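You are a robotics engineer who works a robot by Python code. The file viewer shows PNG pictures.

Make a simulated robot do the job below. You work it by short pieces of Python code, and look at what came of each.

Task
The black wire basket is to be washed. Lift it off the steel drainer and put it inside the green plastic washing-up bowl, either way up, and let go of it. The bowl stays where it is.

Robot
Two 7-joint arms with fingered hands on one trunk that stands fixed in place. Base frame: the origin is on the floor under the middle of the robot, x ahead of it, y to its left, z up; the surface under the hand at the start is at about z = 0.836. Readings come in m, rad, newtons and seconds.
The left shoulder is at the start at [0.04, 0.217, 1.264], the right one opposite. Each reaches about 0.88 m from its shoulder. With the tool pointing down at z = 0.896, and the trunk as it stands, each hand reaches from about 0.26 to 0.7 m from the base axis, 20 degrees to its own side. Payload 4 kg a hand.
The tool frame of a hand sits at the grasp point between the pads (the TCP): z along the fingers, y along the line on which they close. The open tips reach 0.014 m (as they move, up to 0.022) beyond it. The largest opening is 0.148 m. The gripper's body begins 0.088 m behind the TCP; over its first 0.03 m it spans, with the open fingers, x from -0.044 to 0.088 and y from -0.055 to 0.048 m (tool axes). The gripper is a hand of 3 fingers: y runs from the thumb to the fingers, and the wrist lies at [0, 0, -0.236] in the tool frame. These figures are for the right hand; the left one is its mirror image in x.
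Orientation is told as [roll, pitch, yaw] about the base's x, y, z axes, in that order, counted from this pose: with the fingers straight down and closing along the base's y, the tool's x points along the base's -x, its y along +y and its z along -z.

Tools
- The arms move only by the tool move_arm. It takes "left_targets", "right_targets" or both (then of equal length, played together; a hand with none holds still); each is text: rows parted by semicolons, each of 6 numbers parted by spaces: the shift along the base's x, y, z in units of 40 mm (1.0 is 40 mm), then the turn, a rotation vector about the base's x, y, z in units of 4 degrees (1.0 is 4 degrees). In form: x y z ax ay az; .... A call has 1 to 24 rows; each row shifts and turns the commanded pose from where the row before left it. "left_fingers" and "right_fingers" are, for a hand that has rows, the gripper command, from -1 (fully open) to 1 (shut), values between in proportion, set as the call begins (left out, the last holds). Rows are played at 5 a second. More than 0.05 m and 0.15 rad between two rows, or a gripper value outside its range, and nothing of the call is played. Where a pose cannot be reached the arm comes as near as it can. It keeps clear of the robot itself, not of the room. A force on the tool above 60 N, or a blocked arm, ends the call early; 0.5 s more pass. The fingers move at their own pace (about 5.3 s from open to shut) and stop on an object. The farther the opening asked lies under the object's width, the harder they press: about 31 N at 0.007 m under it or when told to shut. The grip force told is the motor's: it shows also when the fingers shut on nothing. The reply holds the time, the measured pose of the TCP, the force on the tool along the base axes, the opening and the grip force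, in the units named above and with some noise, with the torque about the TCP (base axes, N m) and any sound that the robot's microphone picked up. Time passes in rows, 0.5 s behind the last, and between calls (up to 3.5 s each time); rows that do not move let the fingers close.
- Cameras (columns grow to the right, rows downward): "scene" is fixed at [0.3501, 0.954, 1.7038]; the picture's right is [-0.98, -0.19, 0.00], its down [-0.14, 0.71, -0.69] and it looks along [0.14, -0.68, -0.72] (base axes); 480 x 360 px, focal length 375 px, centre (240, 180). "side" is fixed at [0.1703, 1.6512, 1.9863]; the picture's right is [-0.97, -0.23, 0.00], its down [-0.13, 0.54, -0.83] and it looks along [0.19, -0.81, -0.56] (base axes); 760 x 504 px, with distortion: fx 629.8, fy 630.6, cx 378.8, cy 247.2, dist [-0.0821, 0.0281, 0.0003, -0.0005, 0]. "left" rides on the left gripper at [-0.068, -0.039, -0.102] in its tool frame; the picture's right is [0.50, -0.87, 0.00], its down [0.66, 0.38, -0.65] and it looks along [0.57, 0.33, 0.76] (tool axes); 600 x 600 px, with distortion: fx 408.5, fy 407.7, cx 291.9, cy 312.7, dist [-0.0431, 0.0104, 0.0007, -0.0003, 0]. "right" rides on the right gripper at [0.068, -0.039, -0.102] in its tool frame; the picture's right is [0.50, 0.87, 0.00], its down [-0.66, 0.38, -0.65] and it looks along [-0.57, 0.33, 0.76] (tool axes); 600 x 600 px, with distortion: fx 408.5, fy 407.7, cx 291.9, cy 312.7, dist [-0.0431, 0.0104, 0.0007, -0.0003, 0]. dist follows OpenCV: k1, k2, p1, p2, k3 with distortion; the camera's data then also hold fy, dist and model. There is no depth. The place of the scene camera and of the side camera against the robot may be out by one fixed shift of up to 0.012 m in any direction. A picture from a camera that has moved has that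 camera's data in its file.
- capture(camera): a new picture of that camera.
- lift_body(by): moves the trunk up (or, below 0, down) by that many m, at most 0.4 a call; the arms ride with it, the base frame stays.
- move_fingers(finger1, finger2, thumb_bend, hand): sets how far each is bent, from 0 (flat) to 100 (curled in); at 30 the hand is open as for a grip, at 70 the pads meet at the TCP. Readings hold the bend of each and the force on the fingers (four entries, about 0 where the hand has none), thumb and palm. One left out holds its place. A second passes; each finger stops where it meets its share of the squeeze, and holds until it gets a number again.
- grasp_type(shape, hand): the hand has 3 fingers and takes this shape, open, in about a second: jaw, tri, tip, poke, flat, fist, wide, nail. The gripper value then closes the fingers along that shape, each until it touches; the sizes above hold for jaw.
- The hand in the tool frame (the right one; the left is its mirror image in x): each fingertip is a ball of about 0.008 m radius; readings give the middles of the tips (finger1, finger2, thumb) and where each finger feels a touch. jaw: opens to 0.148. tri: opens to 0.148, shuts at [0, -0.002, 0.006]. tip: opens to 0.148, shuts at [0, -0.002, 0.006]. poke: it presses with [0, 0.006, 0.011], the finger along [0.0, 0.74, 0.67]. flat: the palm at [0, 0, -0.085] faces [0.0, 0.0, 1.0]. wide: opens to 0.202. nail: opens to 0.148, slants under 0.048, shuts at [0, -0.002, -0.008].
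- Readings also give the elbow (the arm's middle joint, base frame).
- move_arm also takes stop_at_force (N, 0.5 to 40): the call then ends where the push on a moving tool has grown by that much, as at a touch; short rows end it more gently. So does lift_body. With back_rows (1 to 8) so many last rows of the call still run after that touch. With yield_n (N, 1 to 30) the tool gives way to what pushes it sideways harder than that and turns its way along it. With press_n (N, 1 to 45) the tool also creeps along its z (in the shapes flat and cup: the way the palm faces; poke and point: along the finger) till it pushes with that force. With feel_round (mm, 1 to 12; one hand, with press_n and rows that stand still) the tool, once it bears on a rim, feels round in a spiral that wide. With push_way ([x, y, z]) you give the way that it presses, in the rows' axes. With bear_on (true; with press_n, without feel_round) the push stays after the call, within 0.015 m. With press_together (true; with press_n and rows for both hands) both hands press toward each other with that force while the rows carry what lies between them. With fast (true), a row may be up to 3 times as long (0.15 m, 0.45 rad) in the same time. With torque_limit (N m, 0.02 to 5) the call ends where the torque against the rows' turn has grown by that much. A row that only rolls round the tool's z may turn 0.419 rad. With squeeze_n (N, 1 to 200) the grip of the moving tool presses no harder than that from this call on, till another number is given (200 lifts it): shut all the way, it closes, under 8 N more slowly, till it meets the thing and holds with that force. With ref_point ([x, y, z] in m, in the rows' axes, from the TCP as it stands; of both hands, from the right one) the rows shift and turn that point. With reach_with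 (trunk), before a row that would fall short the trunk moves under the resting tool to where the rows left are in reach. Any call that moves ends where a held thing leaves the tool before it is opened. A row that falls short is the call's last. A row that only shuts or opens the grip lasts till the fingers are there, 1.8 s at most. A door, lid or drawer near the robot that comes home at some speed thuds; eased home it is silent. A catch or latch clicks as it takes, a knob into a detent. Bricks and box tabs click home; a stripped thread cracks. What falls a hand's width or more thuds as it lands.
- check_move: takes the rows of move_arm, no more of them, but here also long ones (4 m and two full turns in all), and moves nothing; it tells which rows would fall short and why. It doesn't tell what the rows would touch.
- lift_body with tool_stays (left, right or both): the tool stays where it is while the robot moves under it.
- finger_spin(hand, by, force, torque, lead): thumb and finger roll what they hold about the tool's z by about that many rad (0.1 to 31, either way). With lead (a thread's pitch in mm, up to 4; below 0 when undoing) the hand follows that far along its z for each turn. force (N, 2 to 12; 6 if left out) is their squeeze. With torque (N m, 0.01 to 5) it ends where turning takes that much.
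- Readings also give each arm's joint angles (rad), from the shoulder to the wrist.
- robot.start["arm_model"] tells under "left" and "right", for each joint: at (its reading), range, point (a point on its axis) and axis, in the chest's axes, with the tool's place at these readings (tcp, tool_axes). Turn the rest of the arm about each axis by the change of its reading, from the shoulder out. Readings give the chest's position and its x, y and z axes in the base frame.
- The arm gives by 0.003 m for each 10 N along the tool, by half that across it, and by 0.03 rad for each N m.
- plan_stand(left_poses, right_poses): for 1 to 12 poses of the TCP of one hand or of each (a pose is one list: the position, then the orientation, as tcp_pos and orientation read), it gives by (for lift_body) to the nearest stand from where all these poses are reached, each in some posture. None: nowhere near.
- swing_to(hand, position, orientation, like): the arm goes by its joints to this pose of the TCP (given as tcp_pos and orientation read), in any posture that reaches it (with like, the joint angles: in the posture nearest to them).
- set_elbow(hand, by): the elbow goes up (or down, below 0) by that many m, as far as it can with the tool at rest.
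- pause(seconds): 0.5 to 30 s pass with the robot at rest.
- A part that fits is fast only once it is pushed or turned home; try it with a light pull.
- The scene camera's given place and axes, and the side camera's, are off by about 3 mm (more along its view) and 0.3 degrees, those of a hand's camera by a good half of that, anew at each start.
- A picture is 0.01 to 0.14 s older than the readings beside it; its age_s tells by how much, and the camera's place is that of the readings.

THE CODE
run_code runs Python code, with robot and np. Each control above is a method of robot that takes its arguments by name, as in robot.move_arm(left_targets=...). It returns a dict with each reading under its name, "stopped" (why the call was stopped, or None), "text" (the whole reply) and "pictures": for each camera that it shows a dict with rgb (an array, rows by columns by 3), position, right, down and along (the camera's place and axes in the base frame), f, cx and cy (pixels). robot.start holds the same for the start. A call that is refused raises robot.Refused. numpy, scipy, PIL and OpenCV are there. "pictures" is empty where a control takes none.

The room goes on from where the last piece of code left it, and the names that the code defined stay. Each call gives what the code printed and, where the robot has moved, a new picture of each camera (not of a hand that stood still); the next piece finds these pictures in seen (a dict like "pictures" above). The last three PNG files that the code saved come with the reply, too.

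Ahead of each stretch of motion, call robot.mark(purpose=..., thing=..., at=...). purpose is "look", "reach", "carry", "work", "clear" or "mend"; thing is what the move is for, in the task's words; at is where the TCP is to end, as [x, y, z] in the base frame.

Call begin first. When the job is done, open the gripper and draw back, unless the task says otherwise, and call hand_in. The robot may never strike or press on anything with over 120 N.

Request:
begin()

```text
The code runs in /workdir/runs/start0.
time: 0.0
left_tcp_pos: [0.2931, 0.3461, 1.226]
left_orientation: [-0.002, 0.002, -0.001]
left_wrist_force: [0.3, -0.3, -0.4]
left_ft_torque: [0.01, 0.0, -0.01]
left_opening: 0.1478
left_finger_force: 0.0
left_shape: jaw
left_bend: [30.0, 30.0, 30.0]
left_finger forces: [0.0, 0.1, 0.0, 0.0, 0.0, 0.1]
left_fingertips: [[-0.0706, 0.0411, 0.0058], [0.0707, 0.0408, 0.0055], [0.0004, -0.0819, 0.0057]]
left_joint angles: [-0.007, 2.145, 0.386, 2.241, -1.454, 1.778, -1.368]
left_elbow: [0.0713, 0.5173, 1.4728]
right_tcp_pos: [0.5213, -0.0357, 1.2271]
right_orientation: [0.0, 0.002, 0.001]
right_wrist_force: [0.7, 0.3, -0.2]
right_ft_torque: [0.02, 0.03, -0.03]
right_opening: 0.148
right_finger_force: 0.0
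right_shape: jaw
right_bend: [30.0, 30.0, 30.0]
right_finger forces: [0.0, 0.1, 0.0, 0.1, 0.0, 0.0]
right_fingertips: [[0.0708, 0.0415, 0.0057], [-0.0707, 0.0413, 0.0057], [0.0007, -0.0816, 0.0064]]
right_joint angles: [1.871, 0.225, -1.389, 1.326, -2.241, 2.389, 1.833]
right_elbow: [0.3856, -0.2695, 1.3749]
trunk travel left (down, up): [-0.434, 0.072]
chest position: [0.0049, 0.0022, 1.2641]
chest axes: [[1.0, -0.0002, -0.0038], [0.0002, 1.0, -0.0015], [0.0038, 0.0015, 1.0]]
at 0 s; pictures: scene, right, left, side
```

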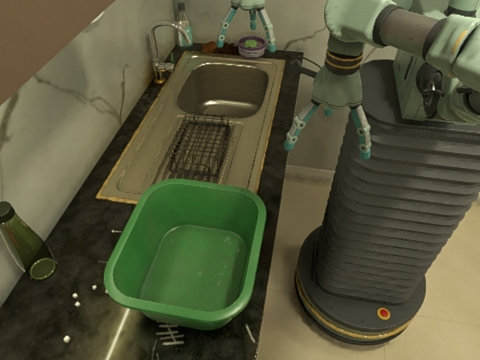

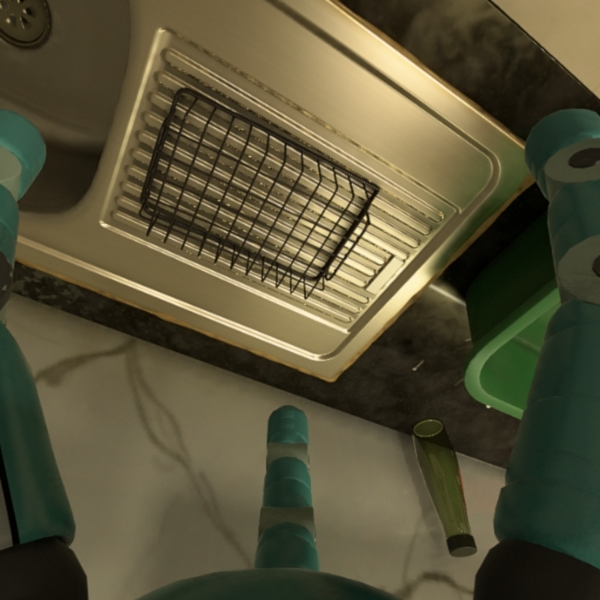

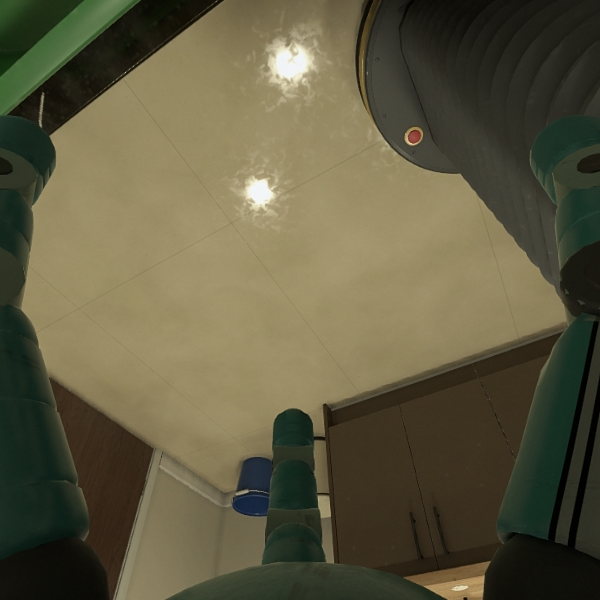

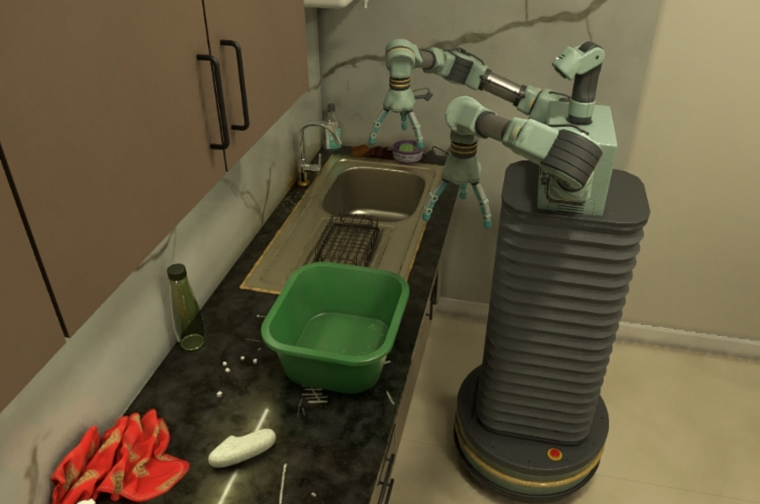

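```python
from PIL import Image
import cv2
P=robot.start['pictures']
for k,v in P.items():
    print(k,{a:b for a,b in v.items() if a!='rgb'})
def crop(p,box,s,name):
    im=Image.fromarray(np.asarray(p['rgb']).astype(np.uint8)).crop(box)
    im=im.resize((im.width*s,im.height*s),Image.BICUBIC); im.save(name)
crop(P['right'],(120,60,400,320),4,'a.png')
crop(P['scene'],(150,100,250,200),10,'b.png')
crop(P['side'],(300,195,400,285),10,'c.png')
print(robot.start['arm_model'])
```

```text
scene {'position': array([0.3501, 0.954 , 1.7038]), 'right': array([-0.9809, -0.1945,  0.    ]), 'down': array([-0.1399,  0.7058, -0.6945]), 'along': array([ 0.1351, -0.6812, -0.7195]), 'f': 374.6, 'cx': 240.0, 'cy': 180.0, 'age_s': 0.094}
right {'position': array([ 0.4538, -0.0772,  1.3312]), 'right': array([-0.4997,  0.8662,  0.001 ]), 'down': array([0.6565, 0.378 , 0.6527]), 'along': array([ 0.565 ,  0.3268, -0.7576]), 'f': 408.5, 'cx': 291.9, 'cy': 312.7, 'fy': 407.7, 'dist': array([-0.0431,  0.0104,  0.0007, -0.0003,  0.    ]), 'model': 'radial', 'age_s': 0.09}
left {'position': array([0.3605, 0.3068, 1.3293]), 'right': array([-0.4994, -0.8663,  0.0029]), 'down': array([-0.6531,  0.3788,  0.6557]), 'along': array([-0.5693,  0.3255, -0.755 ]), 'f': 408.5, 'cx': 291.9, 'cy': 312.7, 'fy': 407.7, 'dist': array([-0.0431,  0.0104,  0.0007, -0.0003,  0.    ]), 'model': 'radial', 'age_s': 0.076}
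side {'position': array([0.1703, 1.6512, 1.9863]), 'right': array([-0.9722, -0.2342,  0.    ]), 'down': array([-0.1306,  0.5422, -0.8301]), 'along': array([ 0.1944, -0.807 , -0.5577]), 'f': 629.8, 'cx': 378.8, 'cy': 247.2, 'fy': 630.6, 'dist': array([-0.0821,  0.0281,  0.0003, -0.0005,  0.    ]), 'model': 'radial', 'age_s': 0.106}
{'left': {'at': [-0.00611, 2.14536, 0.38642, 2.24065, -1.45421, 1.77832, -1.36869], 'range': [[-1.15192, 2.96706], [-0.40143, 2.56563], [-2.56563, 2.56563], [0.03491, 2.51327], [-2.86234, 2.86234], [-2.86234, 2.86234], [-3.00197, 3.00197]], 'point': [[0.0353, 0.1446, 0.0012], [0.0353, 0.2147, 0.0013], [0.0354, 0.3066, 0.0609], [0.0636, 0.5148, 0.2096], [0.1455, 0.4702, 0.2201], [0.2826, 0.3414, 0.2027], [0.2829, 0.3415, 0.1477]], 'axis': [[0.0, -1.0, -0.0015], [1.0, 0.0, -0.0024], [-0.0013, -0.8387, -0.5447], [0.375, 0.5045, -0.7777], [-0.7259, 0.6816, 0.0921], [0.1706, 0.8476, 0.5025], [-0.0063, -0.0015, 1.0]], 'slides': [False, False, False, False, False, False, False], 'tcp': [0.2841, 0.3418, -0.0329], 'tool_axes': [[-1.0, 0.0, -0.0063], [0.0, 1.0, 0.0015], [0.0063, 0.0015, -1.0]]}, 'right': {'at': [1.87064, 0.22445, -1.38928, 1.32628, -2.24048, 2.39005, 1.83277], 'range': [[-1.15192, 2.96706], [-0.40143, 2.56563], [-2.56563, 2.56563], [0.03491, 2.51327], [-2.86234, 2.86234], [-2.86234, 2.86234], [-3.00197, 3.00197]], 'point': [[0.0353, -0.1483, 0.0007], [0.0353, -0.2184, 0.0006], [0.1372, -0.2428, 0.0325], [0.3797, -0.271, 0.1142], [0.4391, -0.2067, 0.1478], [0.51, -0.0412, 0.205], [0.5104, -0.041, 0.15]], 'axis': [[0.0, -1.0, -0.0015], [0.299, 0.0014, -0.9543], [0.9303, -0.223, 0.2912], [-0.3324, -0.1774, 0.9263], [0.3756, 0.876, 0.3025], [-0.2208, 0.838, -0.4991], [0.006, 0.0029, -1.0]], 'slides': [False, False, False, False, False, False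, False], 'tcp': [0.5115, -0.0405, -0.0307], 'tool_axes': [[-1.0, 0.0006, -0.006], [0.0006, 1.0, 0.0029], [0.006, 0.0029, -1.0]]}}
at 0 s; pictures: a.png, b.png, c.png
```

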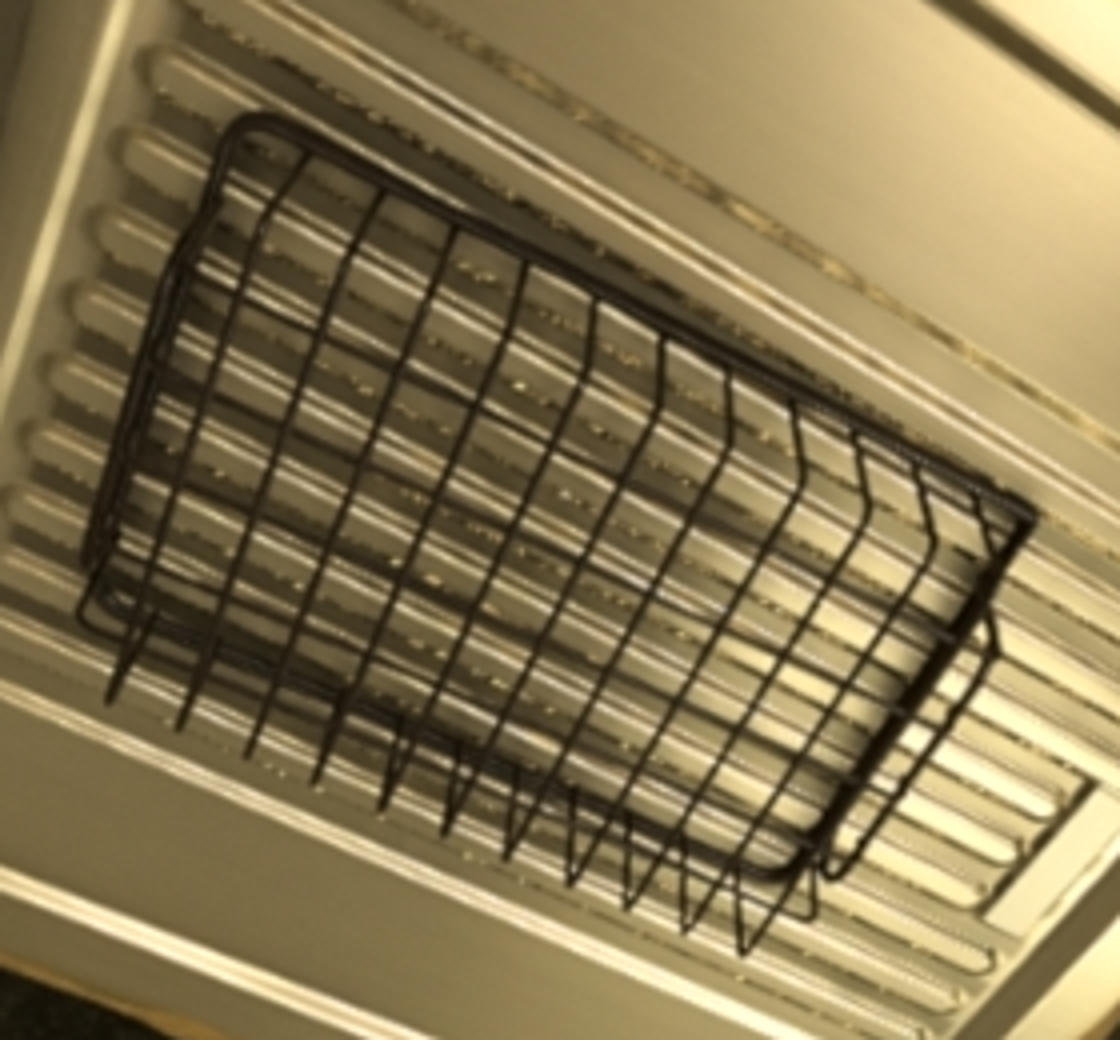

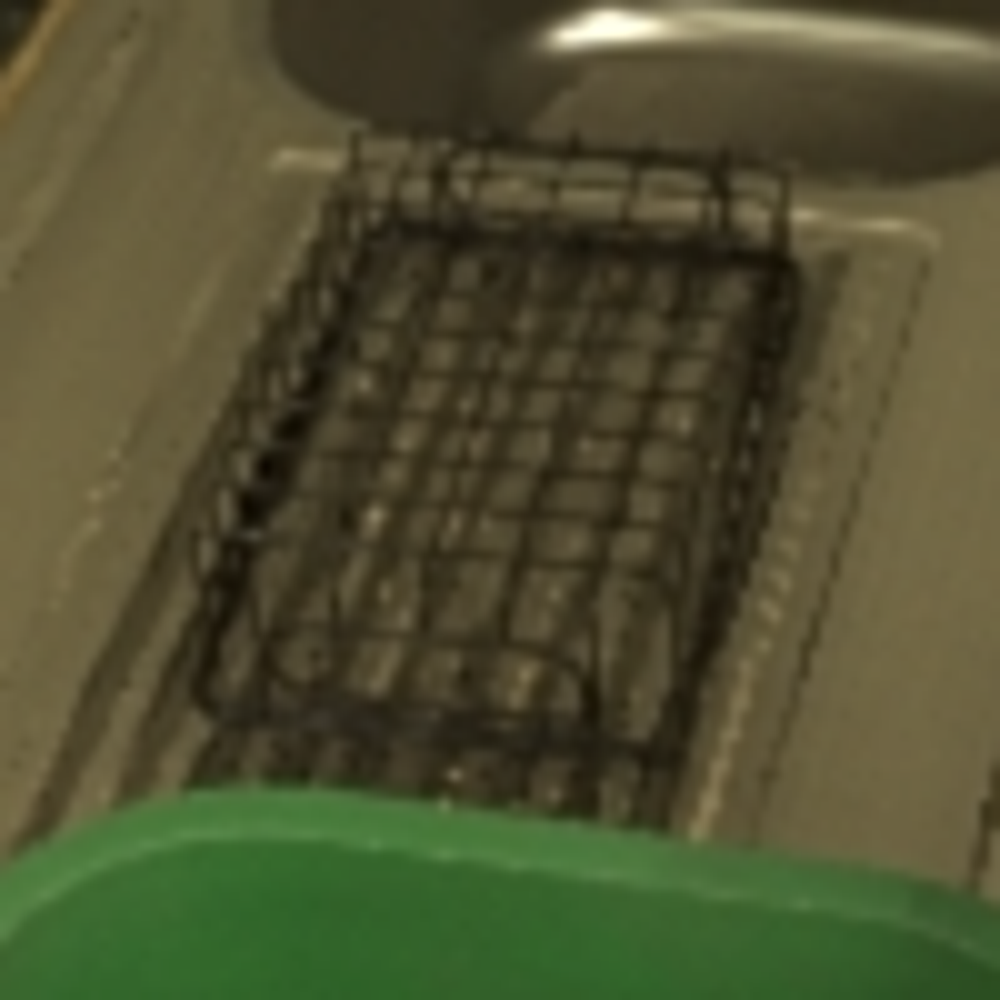

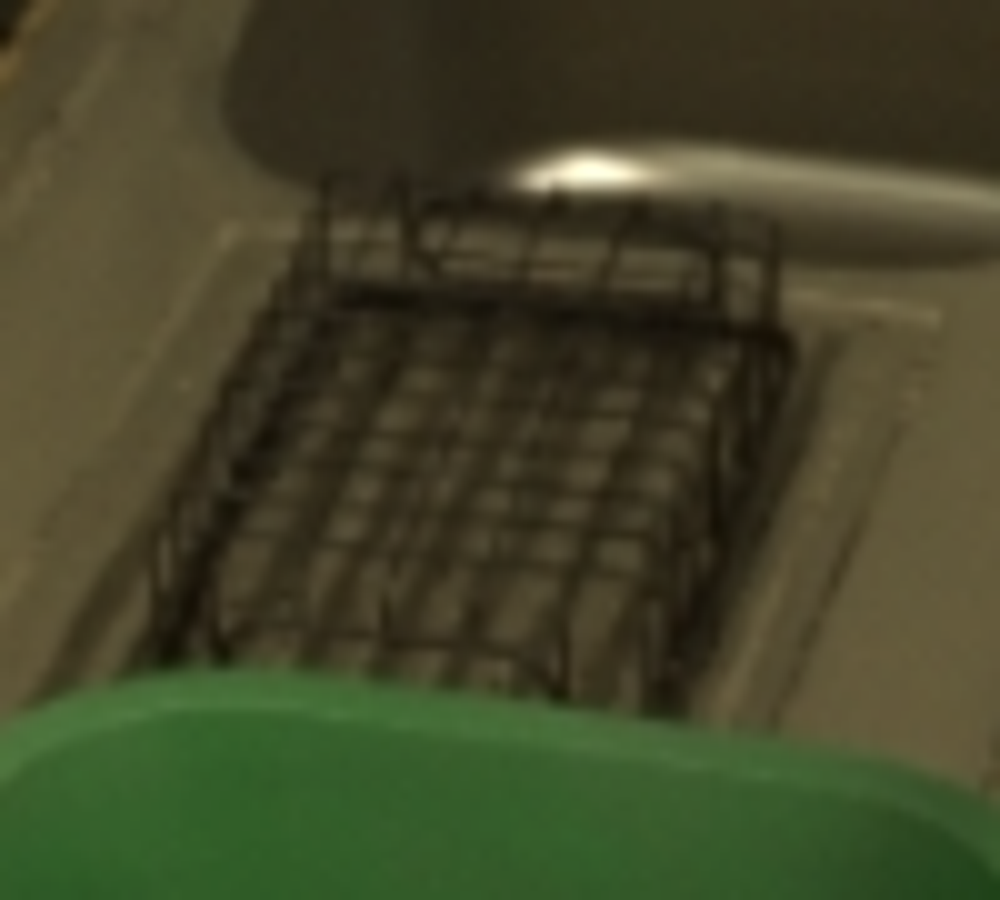

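```python
def Kd(p):
    K=np.array([[p['f'],0,p['cx']],[0,p.get('fy',p['f']),p['cy']],[0,0,1.]])
    return K,np.array(p.get('dist',np.zeros(5)),float)
def ray(p,u,v):
    K,d=Kd(p)
    x,y=cv2.undistortPoints(np.array([[[u,v]]],float),K,d)[0,0]
    r=x*np.array(p['right'])+y*np.array(p['down'])+np.array(p['along'])
    return np.array(p['position']),r/np.linalg.norm(r)
def onz(p,u,v,z):
    o,r=ray(p,u,v); return o+r*(z-o[2])/r[2]
def proj(p,X):
    X=np.atleast_2d(np.array(X,float)); K,d=Kd(p)
    R=np.array([p['right'],p['down'],p['along']])
    c=(X-p['position'])@R.T
    return cv2.projectPoints(c,np.zeros(3),np.zeros(3),K,d)[0][:,0]
def tri(*obs):
    A=np.zeros((3,3));b=np.zeros(3)
    for p,u,v in obs:
        o,r=ray(p,u,v);M=np.eye(3)-np.outer(r,r);A+=M;b+=M@o
    X=np.linalg.solve(A,b)
    return X,[np.round(proj(p,X)[0]-[u,v],1) for p,u,v in obs]
np.set_printoptions(precision=4,suppress=True)
R_=lambda x,y:(P['right'],120+(x+.5)/4-.5,60+(y+.5)/4-.5)
S_=lambda x,y:(P['scene'],150+(x+.5)/10-.5,100+(y+.5)/10-.5)
D_=lambda x,y:(P['side'],300+(x+.5)/10-.5,195+(y+.5)/10-.5)
for pt in [(235,110),(1035,505),(790,890),(85,600)]:
    print('rim',pt,onz(*R_(*pt),0.84))
print('rim near -y',tri(R_(240,120),S_(795,260),D_(790,335)))
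print('rim near +y',tri(R_(1030,510),S_(675,760)))
print('rim far +y',tri(R_(785,875),S_(205,705)))
print('top far -y',tri(R_(110,703),S_(330,200)))
print('top far +y',tri(R_(745,952),S_(198,535),D_(155,535)))
print('drainer corner near -y',tri((P['right'],161,29),S_(935,235),D_(940,315)))
print('drainer corner far -y',tri((P['right'],101,224),S_(275,155),D_(230,230)))
print('sink corner far +y',tri((P['right'],333,381),(P['scene'],96,197),(P['side'],240,287)))
crop(P['scene'],(90,165,280,345),6,'b.png')
crop(P['side'],(250,250,420,405),6,'c.png')
crop(P['right'],(400,200,600,450),4,'a.png')
```

```text
rim (235, 110) [ 0.6008 -0.1341  0.84  ]
rim (1035, 505) [0.5829 0.1235 0.84  ]
rim (790, 890) [0.7491 0.1372 0.84  ]
rim (85, 600) [ 0.764  -0.1264  0.84  ]
rim near -y (array([ 0.6041, -0.133 ,  0.8357]), [array([-0.5,  0. ]), array([0.9, 0.9]), array([-0.9, -0.9])])
rim near +y (array([0.5887, 0.1258, 0.8341]), [array([-0.9,  1.4]), array([0.6, 0.2])])
rim far +y (array([0.7474, 0.1335, 0.8365]), [array([-0.3,  0.5]), array([0.2, 0.2])])
top far -y (array([ 0.7783, -0.1057,  0.8641]), [array([ 0.8, -1.3]), array([-0.5, -0.4])])
top far +y (array([0.7471, 0.1147, 0.8923]), [array([ 0. , -0.4]), array([0.6, 0.8]), array([-0.7, -0.9])])
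drainer corner near -y (array([ 0.5598, -0.1712,  0.8266]), [array([ 0.1, -1.9]), array([0.4, 0.7]), array([-0.9, -0.8])])
drainer corner far -y (array([ 0.8195, -0.1698,  0.8268]), [array([ 0.3, -0.8]), array([0.9, 0.9]), array([-1.2, -1.2])])
sink corner far +y (array([0.9321, 0.2891, 0.8342]), [array([ 0.3, -0.3]), array([1.1, 0.2]), array([-1.2, -0.5])])
at 0 s; pictures: b.png, c.png, a.png
```

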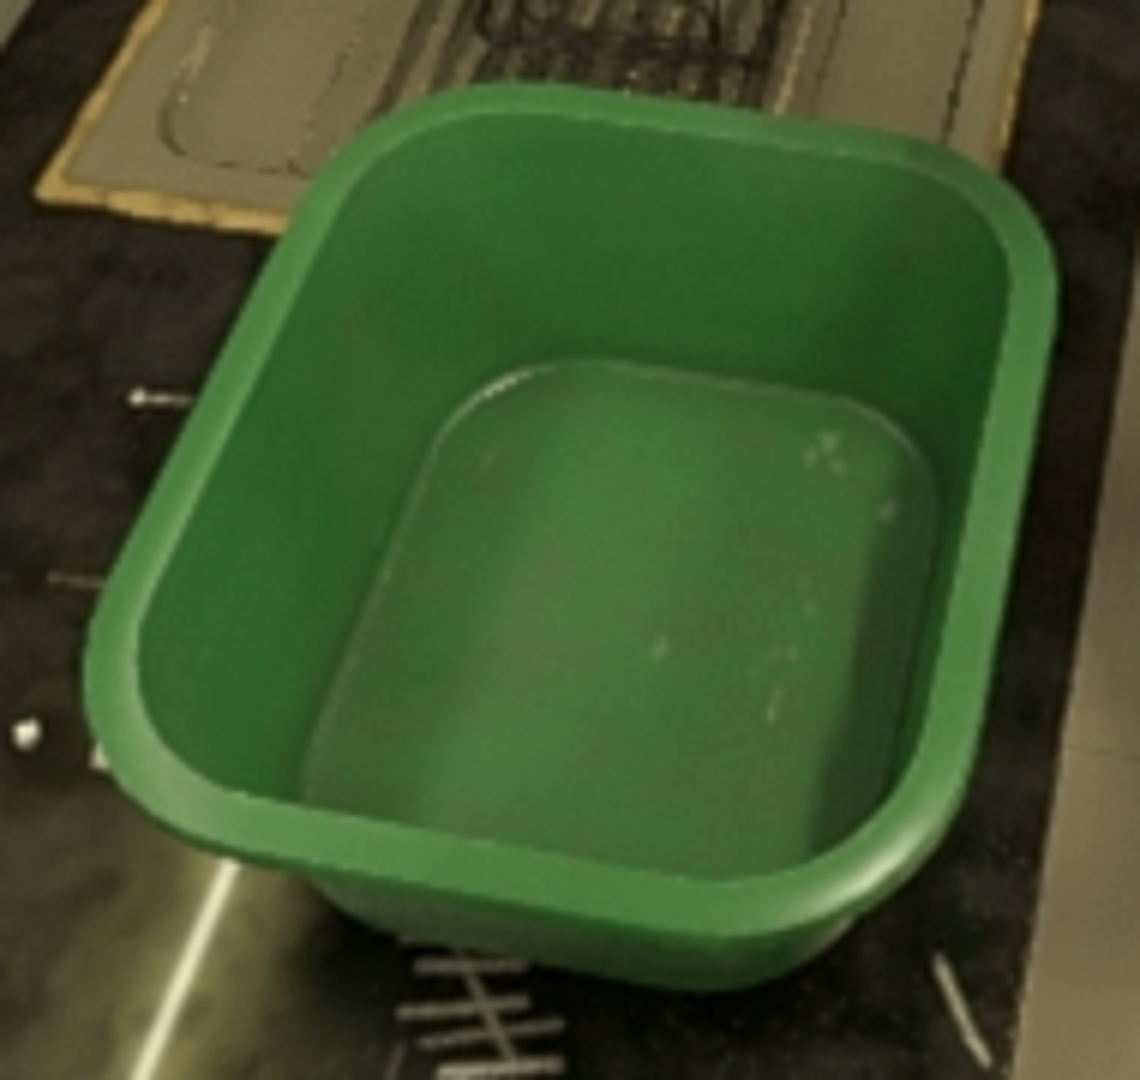

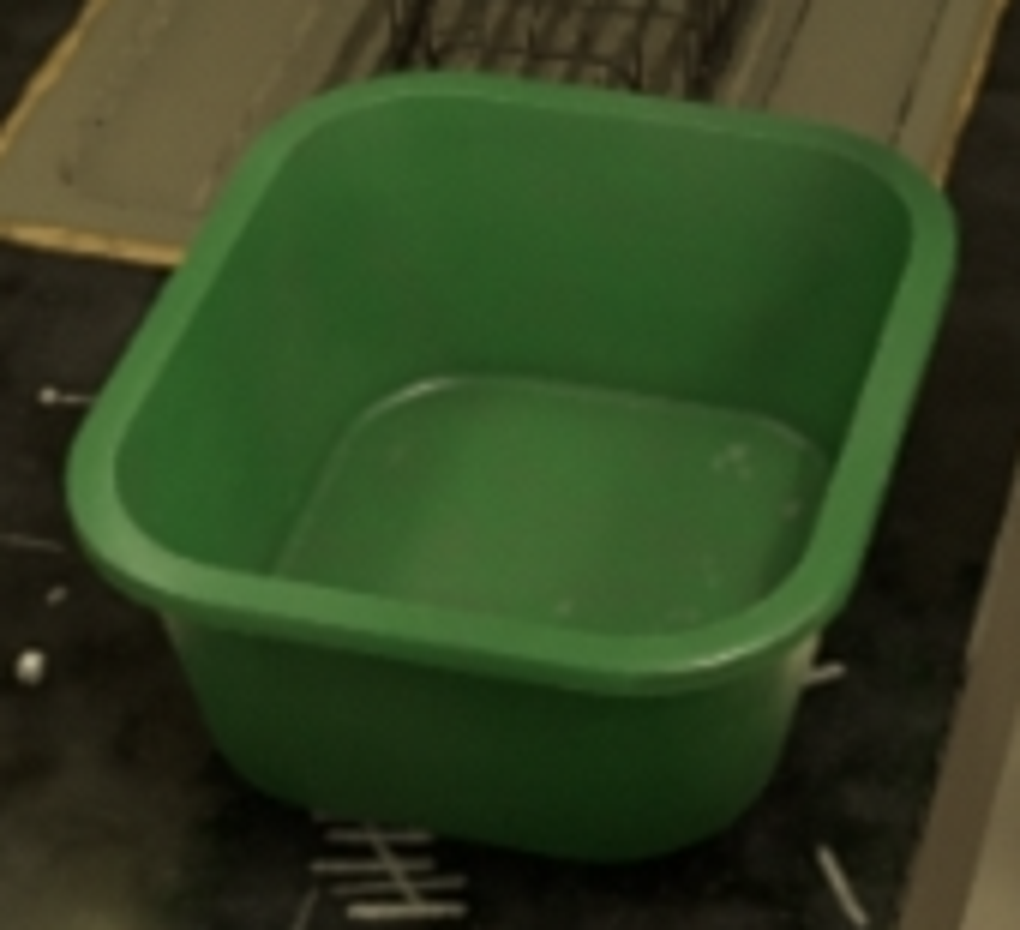

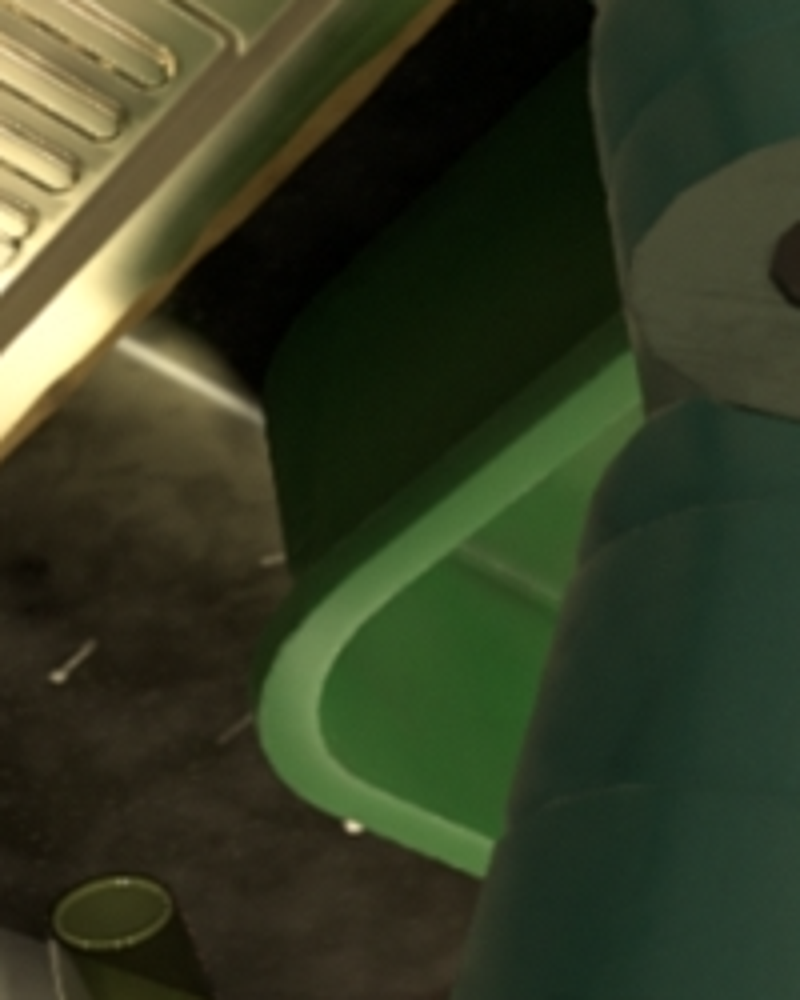

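```python
from scipy.optimize import least_squares
Sb=lambda x,y:(P['scene'],90+(x+.5)/6-.5,165+(y+.5)/6-.5)
Db=lambda x,y:(P['side'],250+(x+.5)/6-.5,250+(y+.5)/6-.5)
Rb=lambda x,y:(P['right'],400+(x+.5)/4-.5,200+(y+.5)/4-.5)
inner=[Sb(*q) for q in [(500,108),(620,118),(750,138),(880,157),(980,205),(1010,280),(985,450),(950,640),(915,770),(850,850),(720,882),(500,843),(250,795),(160,735),(137,650),(190,500),(270,330),(340,185),(410,127)]]
inner+=[Db(*q) for q in [(430,95),(600,113),(800,142),(890,185),(912,240),(860,400),(805,550),(740,615),(630,636),(420,600),(220,568),(135,525),(115,470),(190,320),(280,160),(340,110)]]
inner+=[Rb(*q) for q in [(630,410),(460,540),(350,635),(320,710),(350,775),(480,838)]]
def sd(X,cx,cy,a,b,r,th):
    c,s=np.cos(th),np.sin(th);d=X[:2]-[cx,cy];q=np.abs([c*d[0]+s*d[1],-s*d[0]+c*d[1]])-[a-r,b-r]
    return np.linalg.norm(np.maximum(q,0))+min(max(q),0)-r
f=lambda p:[sd(onz(*o,p[6]),*p[:6]) for o in inner]
s=least_squares(f,[0.6,0.5,0.15,0.18,0.05,0,1.0]);print('inner rim',s.x,np.std(s.fun)); bowl=s.x
fl=[Sb(*q) for q in [(600,360),(720,375),(840,398),(915,445),(940,510),(915,650),(895,750),(510,380),(440,440),(385,570),(335,690),(302,780)]]+[Db(*q) for q in [(470,376),(600,390),(750,415),(815,450),(400,395),(345,440),(285,560)]]
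print('floor speck',tri(Sb(828,440),Db(735,452)),tri(Sb(660,648),Db(565,607)))
for o in fl: print(onz(*o,0.84))
def top(p,z,x0,x1,y0,y1,res=0.0004):
    xs=np.arange(x1,x0,-res);ys=np.arange(y1,y0,-res)
    X,Y=np.meshgrid(xs,ys,indexing='ij')
    uv=proj(p,np.stack([X.ravel(),Y.ravel(),np.full(X.size,z)],1)).reshape(*X.shape,2).astype(np.float32)
    im=cv2.remap(np.asarray(p['rgb']).astype(np.uint8),uv[...,0],uv[...,1],cv2.INTER_CUBIC)
    for x in np.arange(np.ceil(x0*50)/50,x1,0.02):
        r=int((x1-x)/res);cv2.line(im,(0,r),(12,r),(255,0,0),1);cv2.putText(im,'%.2f'%x,(14,r+4),0,0.4,(255,255,255))
    for y in np.arange(np.ceil(y0*50)/50,y1,0.02):
        c=int((y1-y)/res);cv2.line(im,(c,0),(c,12),(255,0,0),1);cv2.putText(im,'%.2f'%y,(c-16,24),0,0.4,(255,255,255))
    return im
Image.fromarray(top(P['right'],0.836,0.54,0.82,-0.2,0.2)).save('a.png')
Image.fromarray(top(P['right'],0.892,0.54,0.82,-0.2,0.2)).save('b.png')
Image.fromarray(top(P['scene'],0.892,0.54,0.82,-0.2,0.2)).save('c.png')
```

```text
inner rim [0.5603 0.4811 0.1447 0.1635 0.0697 0.012  0.9852] 0.002977984335168679
floor speck (array([0.5045, 0.3503, 0.8218]), [array([ 0.5, -0. ]), array([-0.5,  0. ])]) (array([0.5507, 0.4771, 0.8293]), [array([0.7, 0.1]), array([-0.7, -0.1])])
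[0.6198 0.3391 0.84  ]
[0.5612 0.3366 0.84  ]
[0.5023 0.3386 0.84  ]
[0.4624 0.358  0.84  ]
[0.4445 0.3907 0.84  ]
[0.4421 0.4627 0.84  ]
[0.4413 0.5102 0.84  ]
[0.6584 0.3588 0.84  ]
[0.6795 0.3982 0.84  ]
[0.6801 0.4694 0.84  ]
[0.6803 0.5294 0.84  ]
[0.6786 0.5709 0.84  ]
[0.6327 0.347  0.84  ]
[0.5703 0.3424 0.84  ]
[0.4975 0.3434 0.84  ]
[0.4624 0.3604 0.84  ]
[0.6605 0.368  0.84  ]
[0.6752 0.4047 0.84  ]
[0.6747 0.4883 0.84  ]
at 0 s; pictures: a.png, b.png, c.png
```

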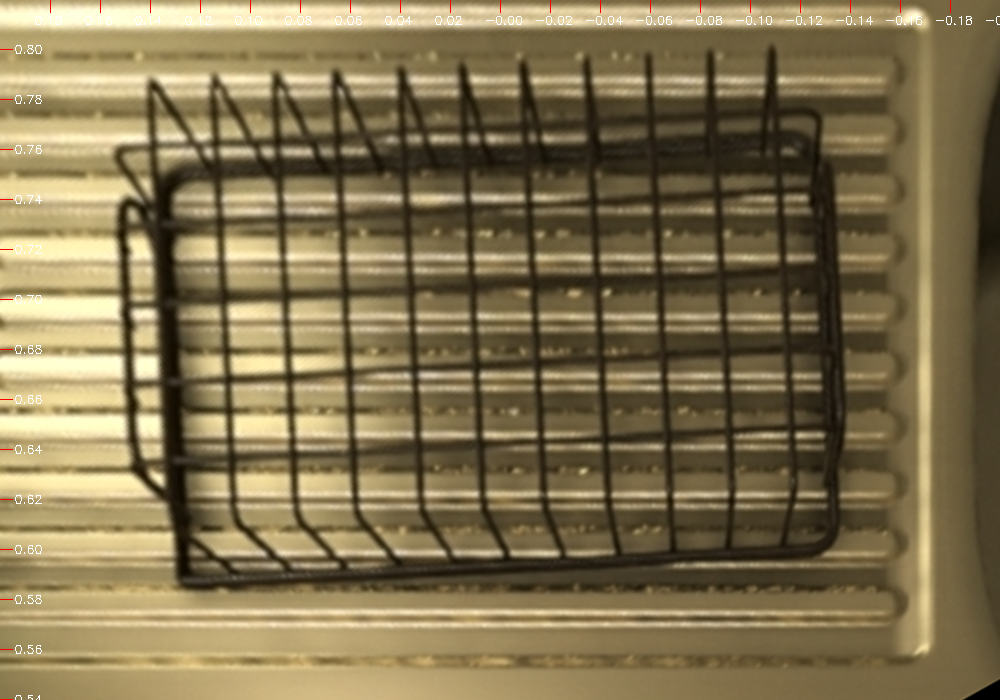

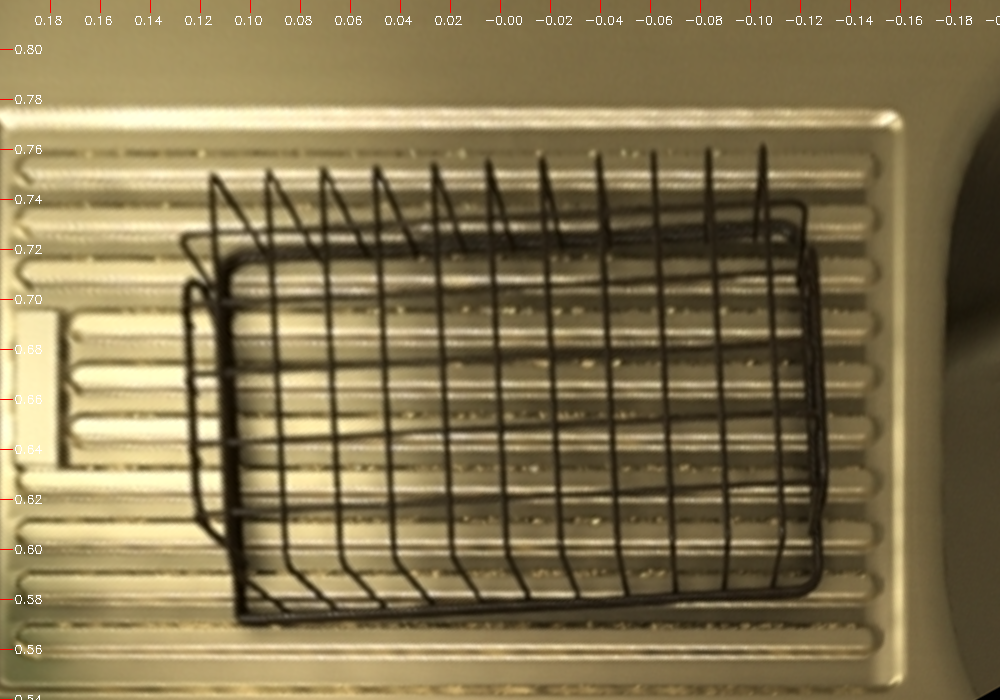

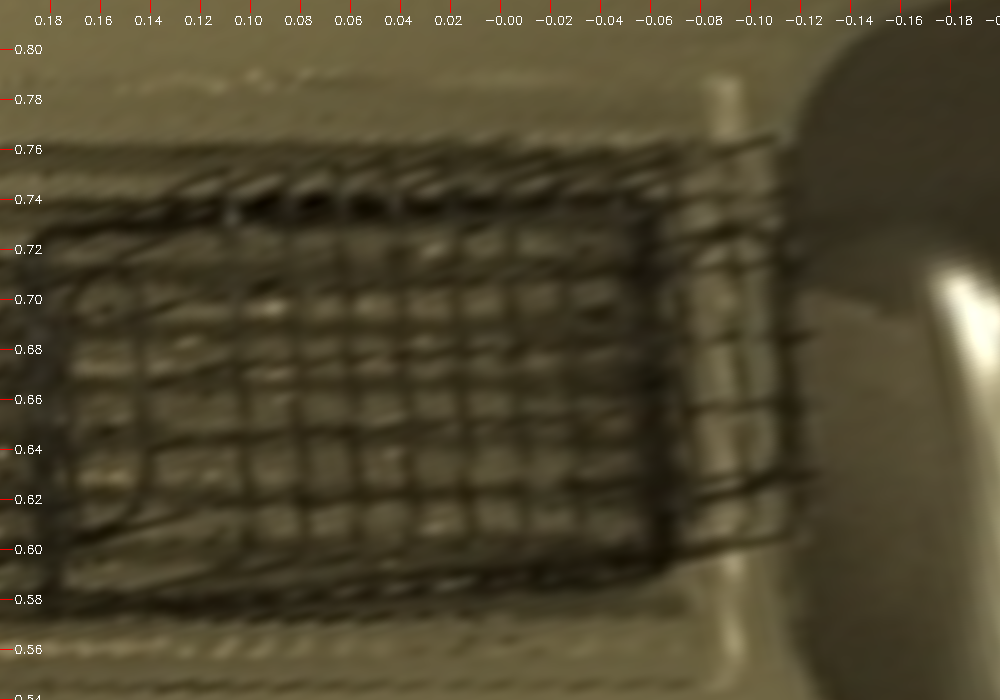

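```python
def cap(cam,n=1):
    ps=[robot.capture(camera=cam)['pictures'][cam] for i in range(n)]
    p=dict(ps[-1]);p['rgb']=np.mean([np.asarray(q['rgb'],float) for q in ps],0)
    for k in ['position','right','down','along']:
        p[k]=np.mean([q[k] for q in ps],0)
    if n>1: print(cam,np.std([q['position'] for q in ps],0),np.std([q['along'] for q in ps],0))
    return p
A={c:cap(c,6) for c in ['right','scene','side']}
for x,y in [(0.676,0.011),(0.66,0.011),(0.646,0.011),(0.646,0.033),(0.63,0.033),(0.62,0.033)]:
    for yaw in [0.055,0.055+np.pi/2,0.055-np.pi/2]:
        r=robot.plan_stand(left_poses=[[x,y,0.885,0,0,yaw],[x,y,1.07,0,0,yaw],[x-0.116,0.48+y,1.07,0,0,yaw],[x-0.116,0.48+y,0.89,0,0,yaw]])
        r1=robot.plan_stand(left_poses=[[x,y,0.885,0,0,yaw]])
        print(x,y,round(yaw,2),r['text'][:150],'|',r1['text'][:150])
def gam(p,g=0.6):
    q=dict(p);q['rgb']=255*(np.asarray(p['rgb'],float)/255)**g;return q
crop(gam(A['right']),(280,150,390,310),8,'a.png')
crop(gam(A['scene']),(160,105,240,185),12,'b.png')
crop(gam(A['scene']),(270,50,390,170),8,'c.png')
```

```text
right [0. 0. 0.] [0. 0. 0.]
scene [0. 0. 0.] [0. 0. 0.]
side [0. 0. 0.] [0. 0. 0.]
0.676 0.011 0.06 by: None | by: None
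0.676 0.011 1.63 by: None | by: None
0.676 0.011 -1.52 by: None | by: None
0.66 0.011 0.06 by: None | by: None
0.66 0.011 1.63 by: None | by: None
0.66 0.011 -1.52 by: None | by: None
0.646 0.011 0.06 by: None | by: None
0.646 0.011 1.63 by: None | by: None
0.646 0.011 -1.52 by: None | by: None
0.646 0.033 0.06 by: None | by: None
0.646 0.033 1.63 by: None | by: None
0.646 0.033 -1.52 by: None | by: None
0.63 0.033 0.06 by: None | by: None
0.63 0.033 1.63 by: None | by: None
0.63 0.033 -1.52 by: None | by: None
0.62 0.033 0.06 by: None | by: -0.2
0.62 0.033 1.63 by: None | by: -0.2
0.62 0.033 -1.52 by: None | by: -0.2
at 0 s; pictures: scene, side, a.png, b.png, c.png
```

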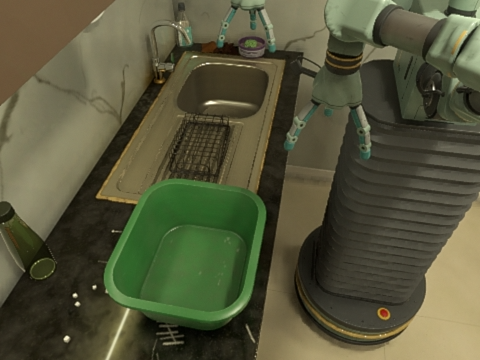

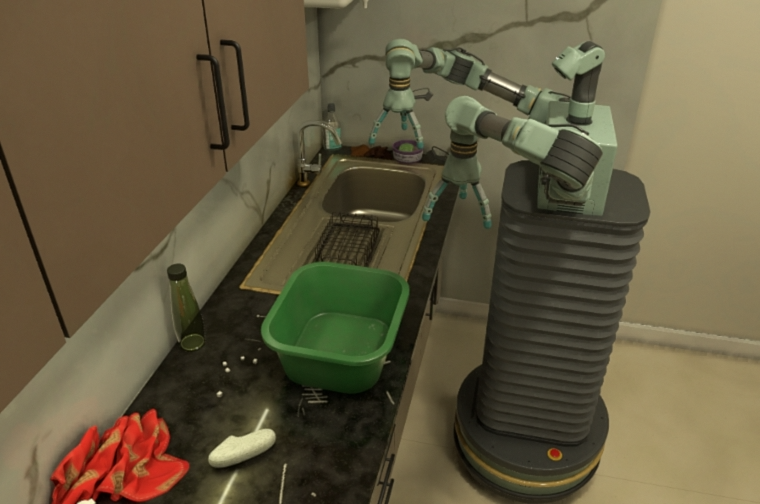

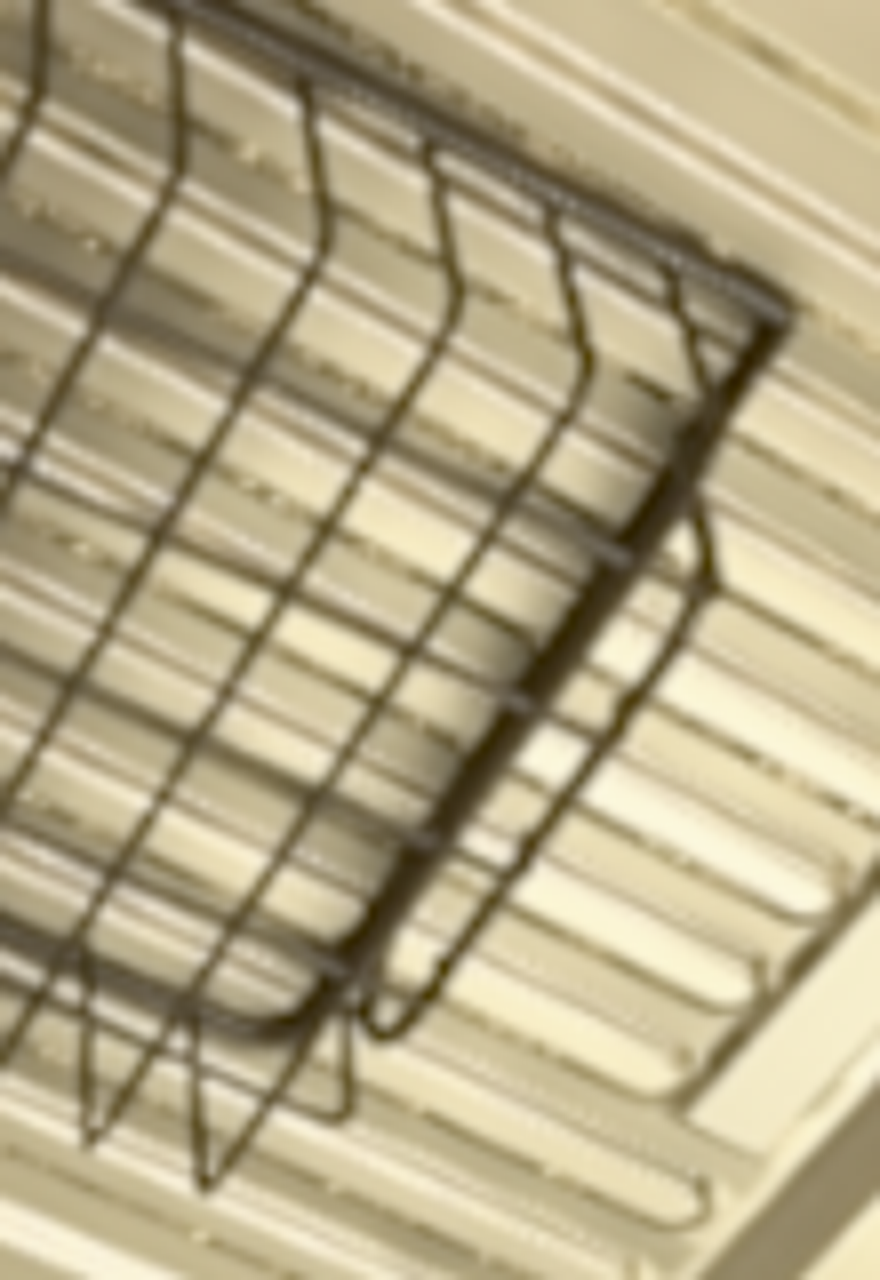

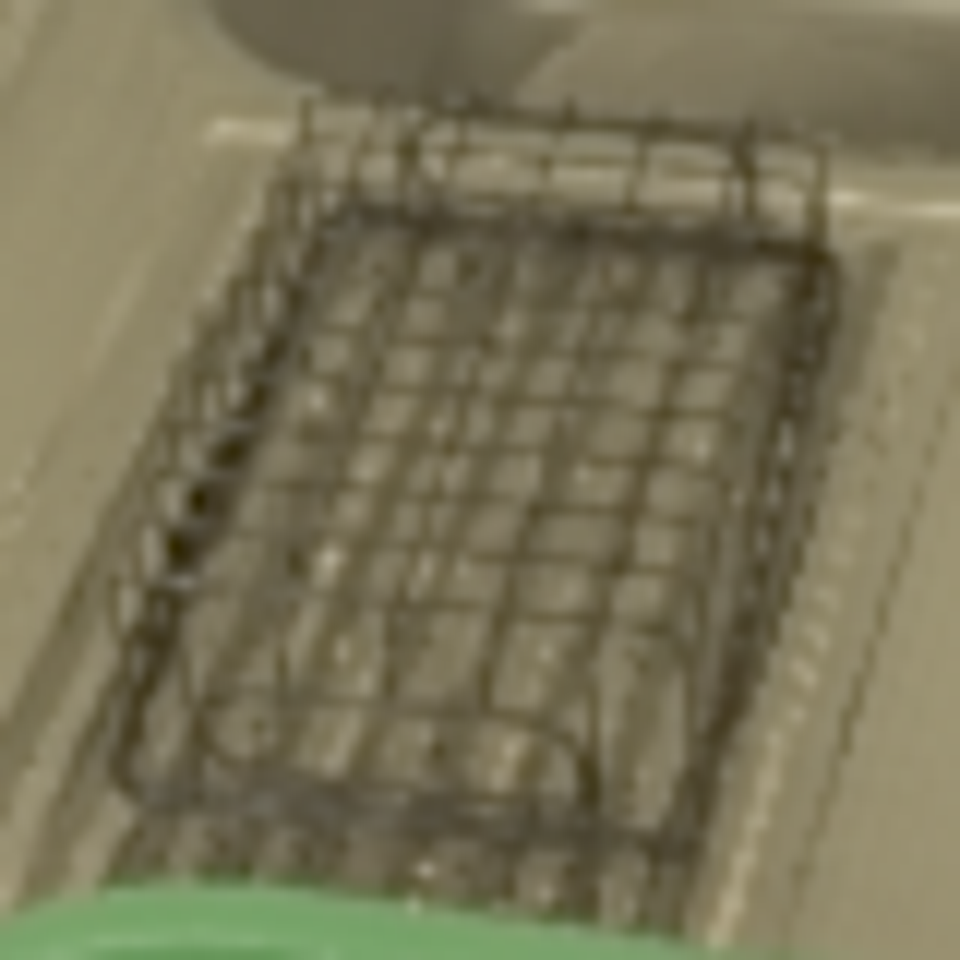

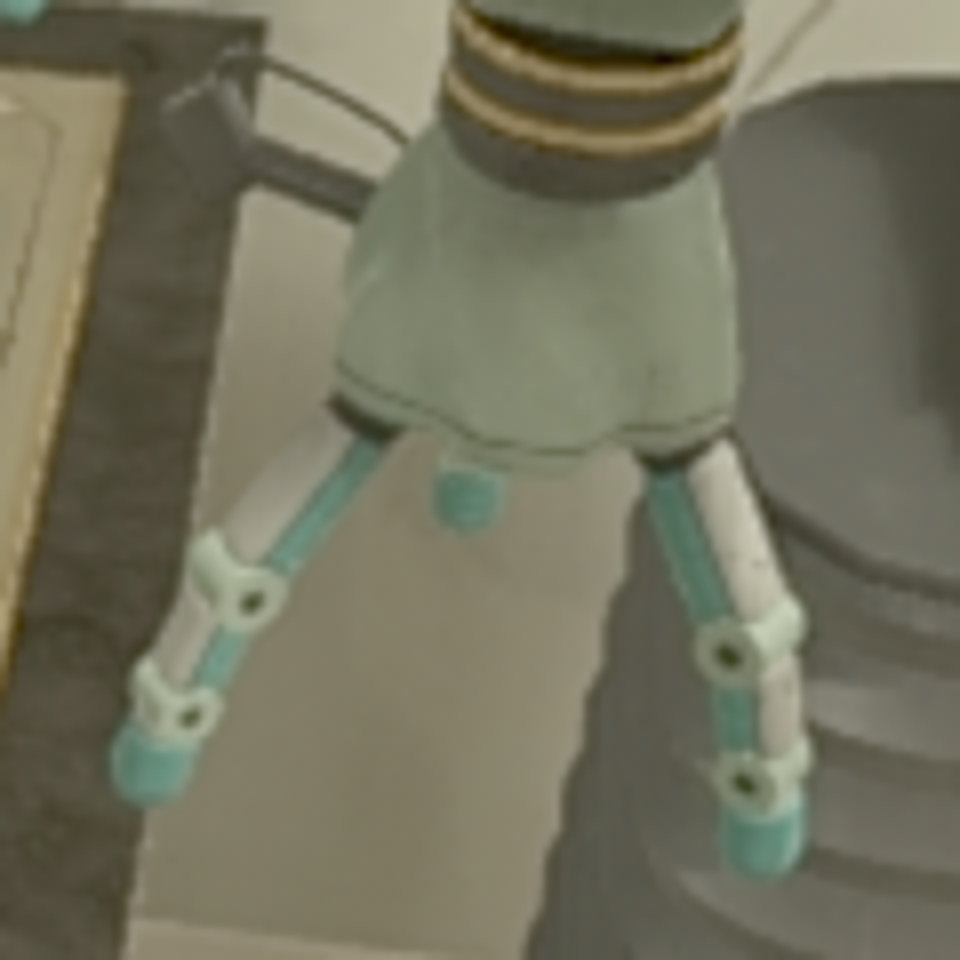

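```python
from scipy import ndimage as ndi
from scipy.optimize import minimize
from scipy.spatial.transform import Rotation as Rot
def dark(p,k=5):
    g=np.log(np.asarray(p['rgb'],float).mean(2)+10)
    return ndi.grey_closing(g,size=(k,k))-g
names=['cx','cy','yaw','z0','h','wr','wt','lr','lt','sy','sx','hr','wm','dzl']
M=dict(cx=0.675,cy=0.001,yaw=0.052,z0=0.835,h=0.057,wr=0.081,wt=0.079,lr=0.132,lt=0.125,sy=0.022,sx=0.028,hr=0.026,wm=0.08,dzl=0.0)
def toW(m,q):
    q=np.atleast_2d(q);return Rot.from_euler('z',m['yaw']).apply(q)+[m['cx'],m['cy'],m['z0']]
def segs(m):
    S=[]
    for i in range(-5,6):
        y=i*m['sy']
        S+=[('top',[-m['wt'],y,m['h']],[m['wt'],y,m['h']])]
        for s in(-1,1):S+=[('vert',[s*m['wt'],y,m['h']],[s*m['wr'],y,0])]
    for j in(-1.5,-.5,.5,1.5):
        x=j*m['sx'];S+=[('long',[x,-m['lt'],m['h']+m['dzl']],[x,m['lt'],m['h']+m['dzl']])]
        for s in(-1,1):S+=[('vend',[x,s*m['lt'],m['h']+m['dzl']],[x,s*m['lr'],0])]
    for s in(-1,1):
        S+=[('rim',[s*m['wr'],-m['lr']+.012,0],[s*m['wr'],m['lr']-.012,0]),('rim',[-m['wr']+.012,s*m['lr'],0],[m['wr']-.012,s*m['lr'],0])]
        S+=[('ring',[s*m['wm'],-m['lr']+.012,m['hr']],[s*m['wm'],m['lr']-.012,m['hr']])]
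    return S
def overlay(p,m,box,s,name,g=0.7,extra=None):
    im=Image.fromarray(gam(p,g)['rgb'].astype(np.uint8)).crop(box);im=np.array(im.resize((im.width*s,im.height*s),Image.BICUBIC))
    col=dict(top=(255,0,0),vert=(255,0,255),long=(0,0,255),vend=(0,200,255),rim=(255,255,255),ring=(0,255,0))
    for k,a,b in segs(m):
        n=max(3,int(np.linalg.norm(np.subtract(a,b))/0.008))
        for u in (proj(p,toW(m,np.linspace(a,b,n)))-box[:2]+.5)*s-.5:
            if np.abs(u).max()<5000: cv2.circle(im,(int(round(u[0])),int(round(u[1]))),1,col[k],-1)
    if extra is not None:
        for u in (proj(p,extra)-box[:2]+.5)*s-.5: cv2.circle(im,(int(u[0]),int(u[1])),4,(255,128,0),-1)
    Image.fromarray(im).save(name)
overlay(A['right'],M,(120,60,400,320),4,'a.png')
overlay(A['scene'],M,(160,105,240,185),12,'b.png')
overlay(A['side'],M,(305,205,390,275),12,'c.png')
```

```text
at 0 s; pictures: a.png, b.png, c.png
```

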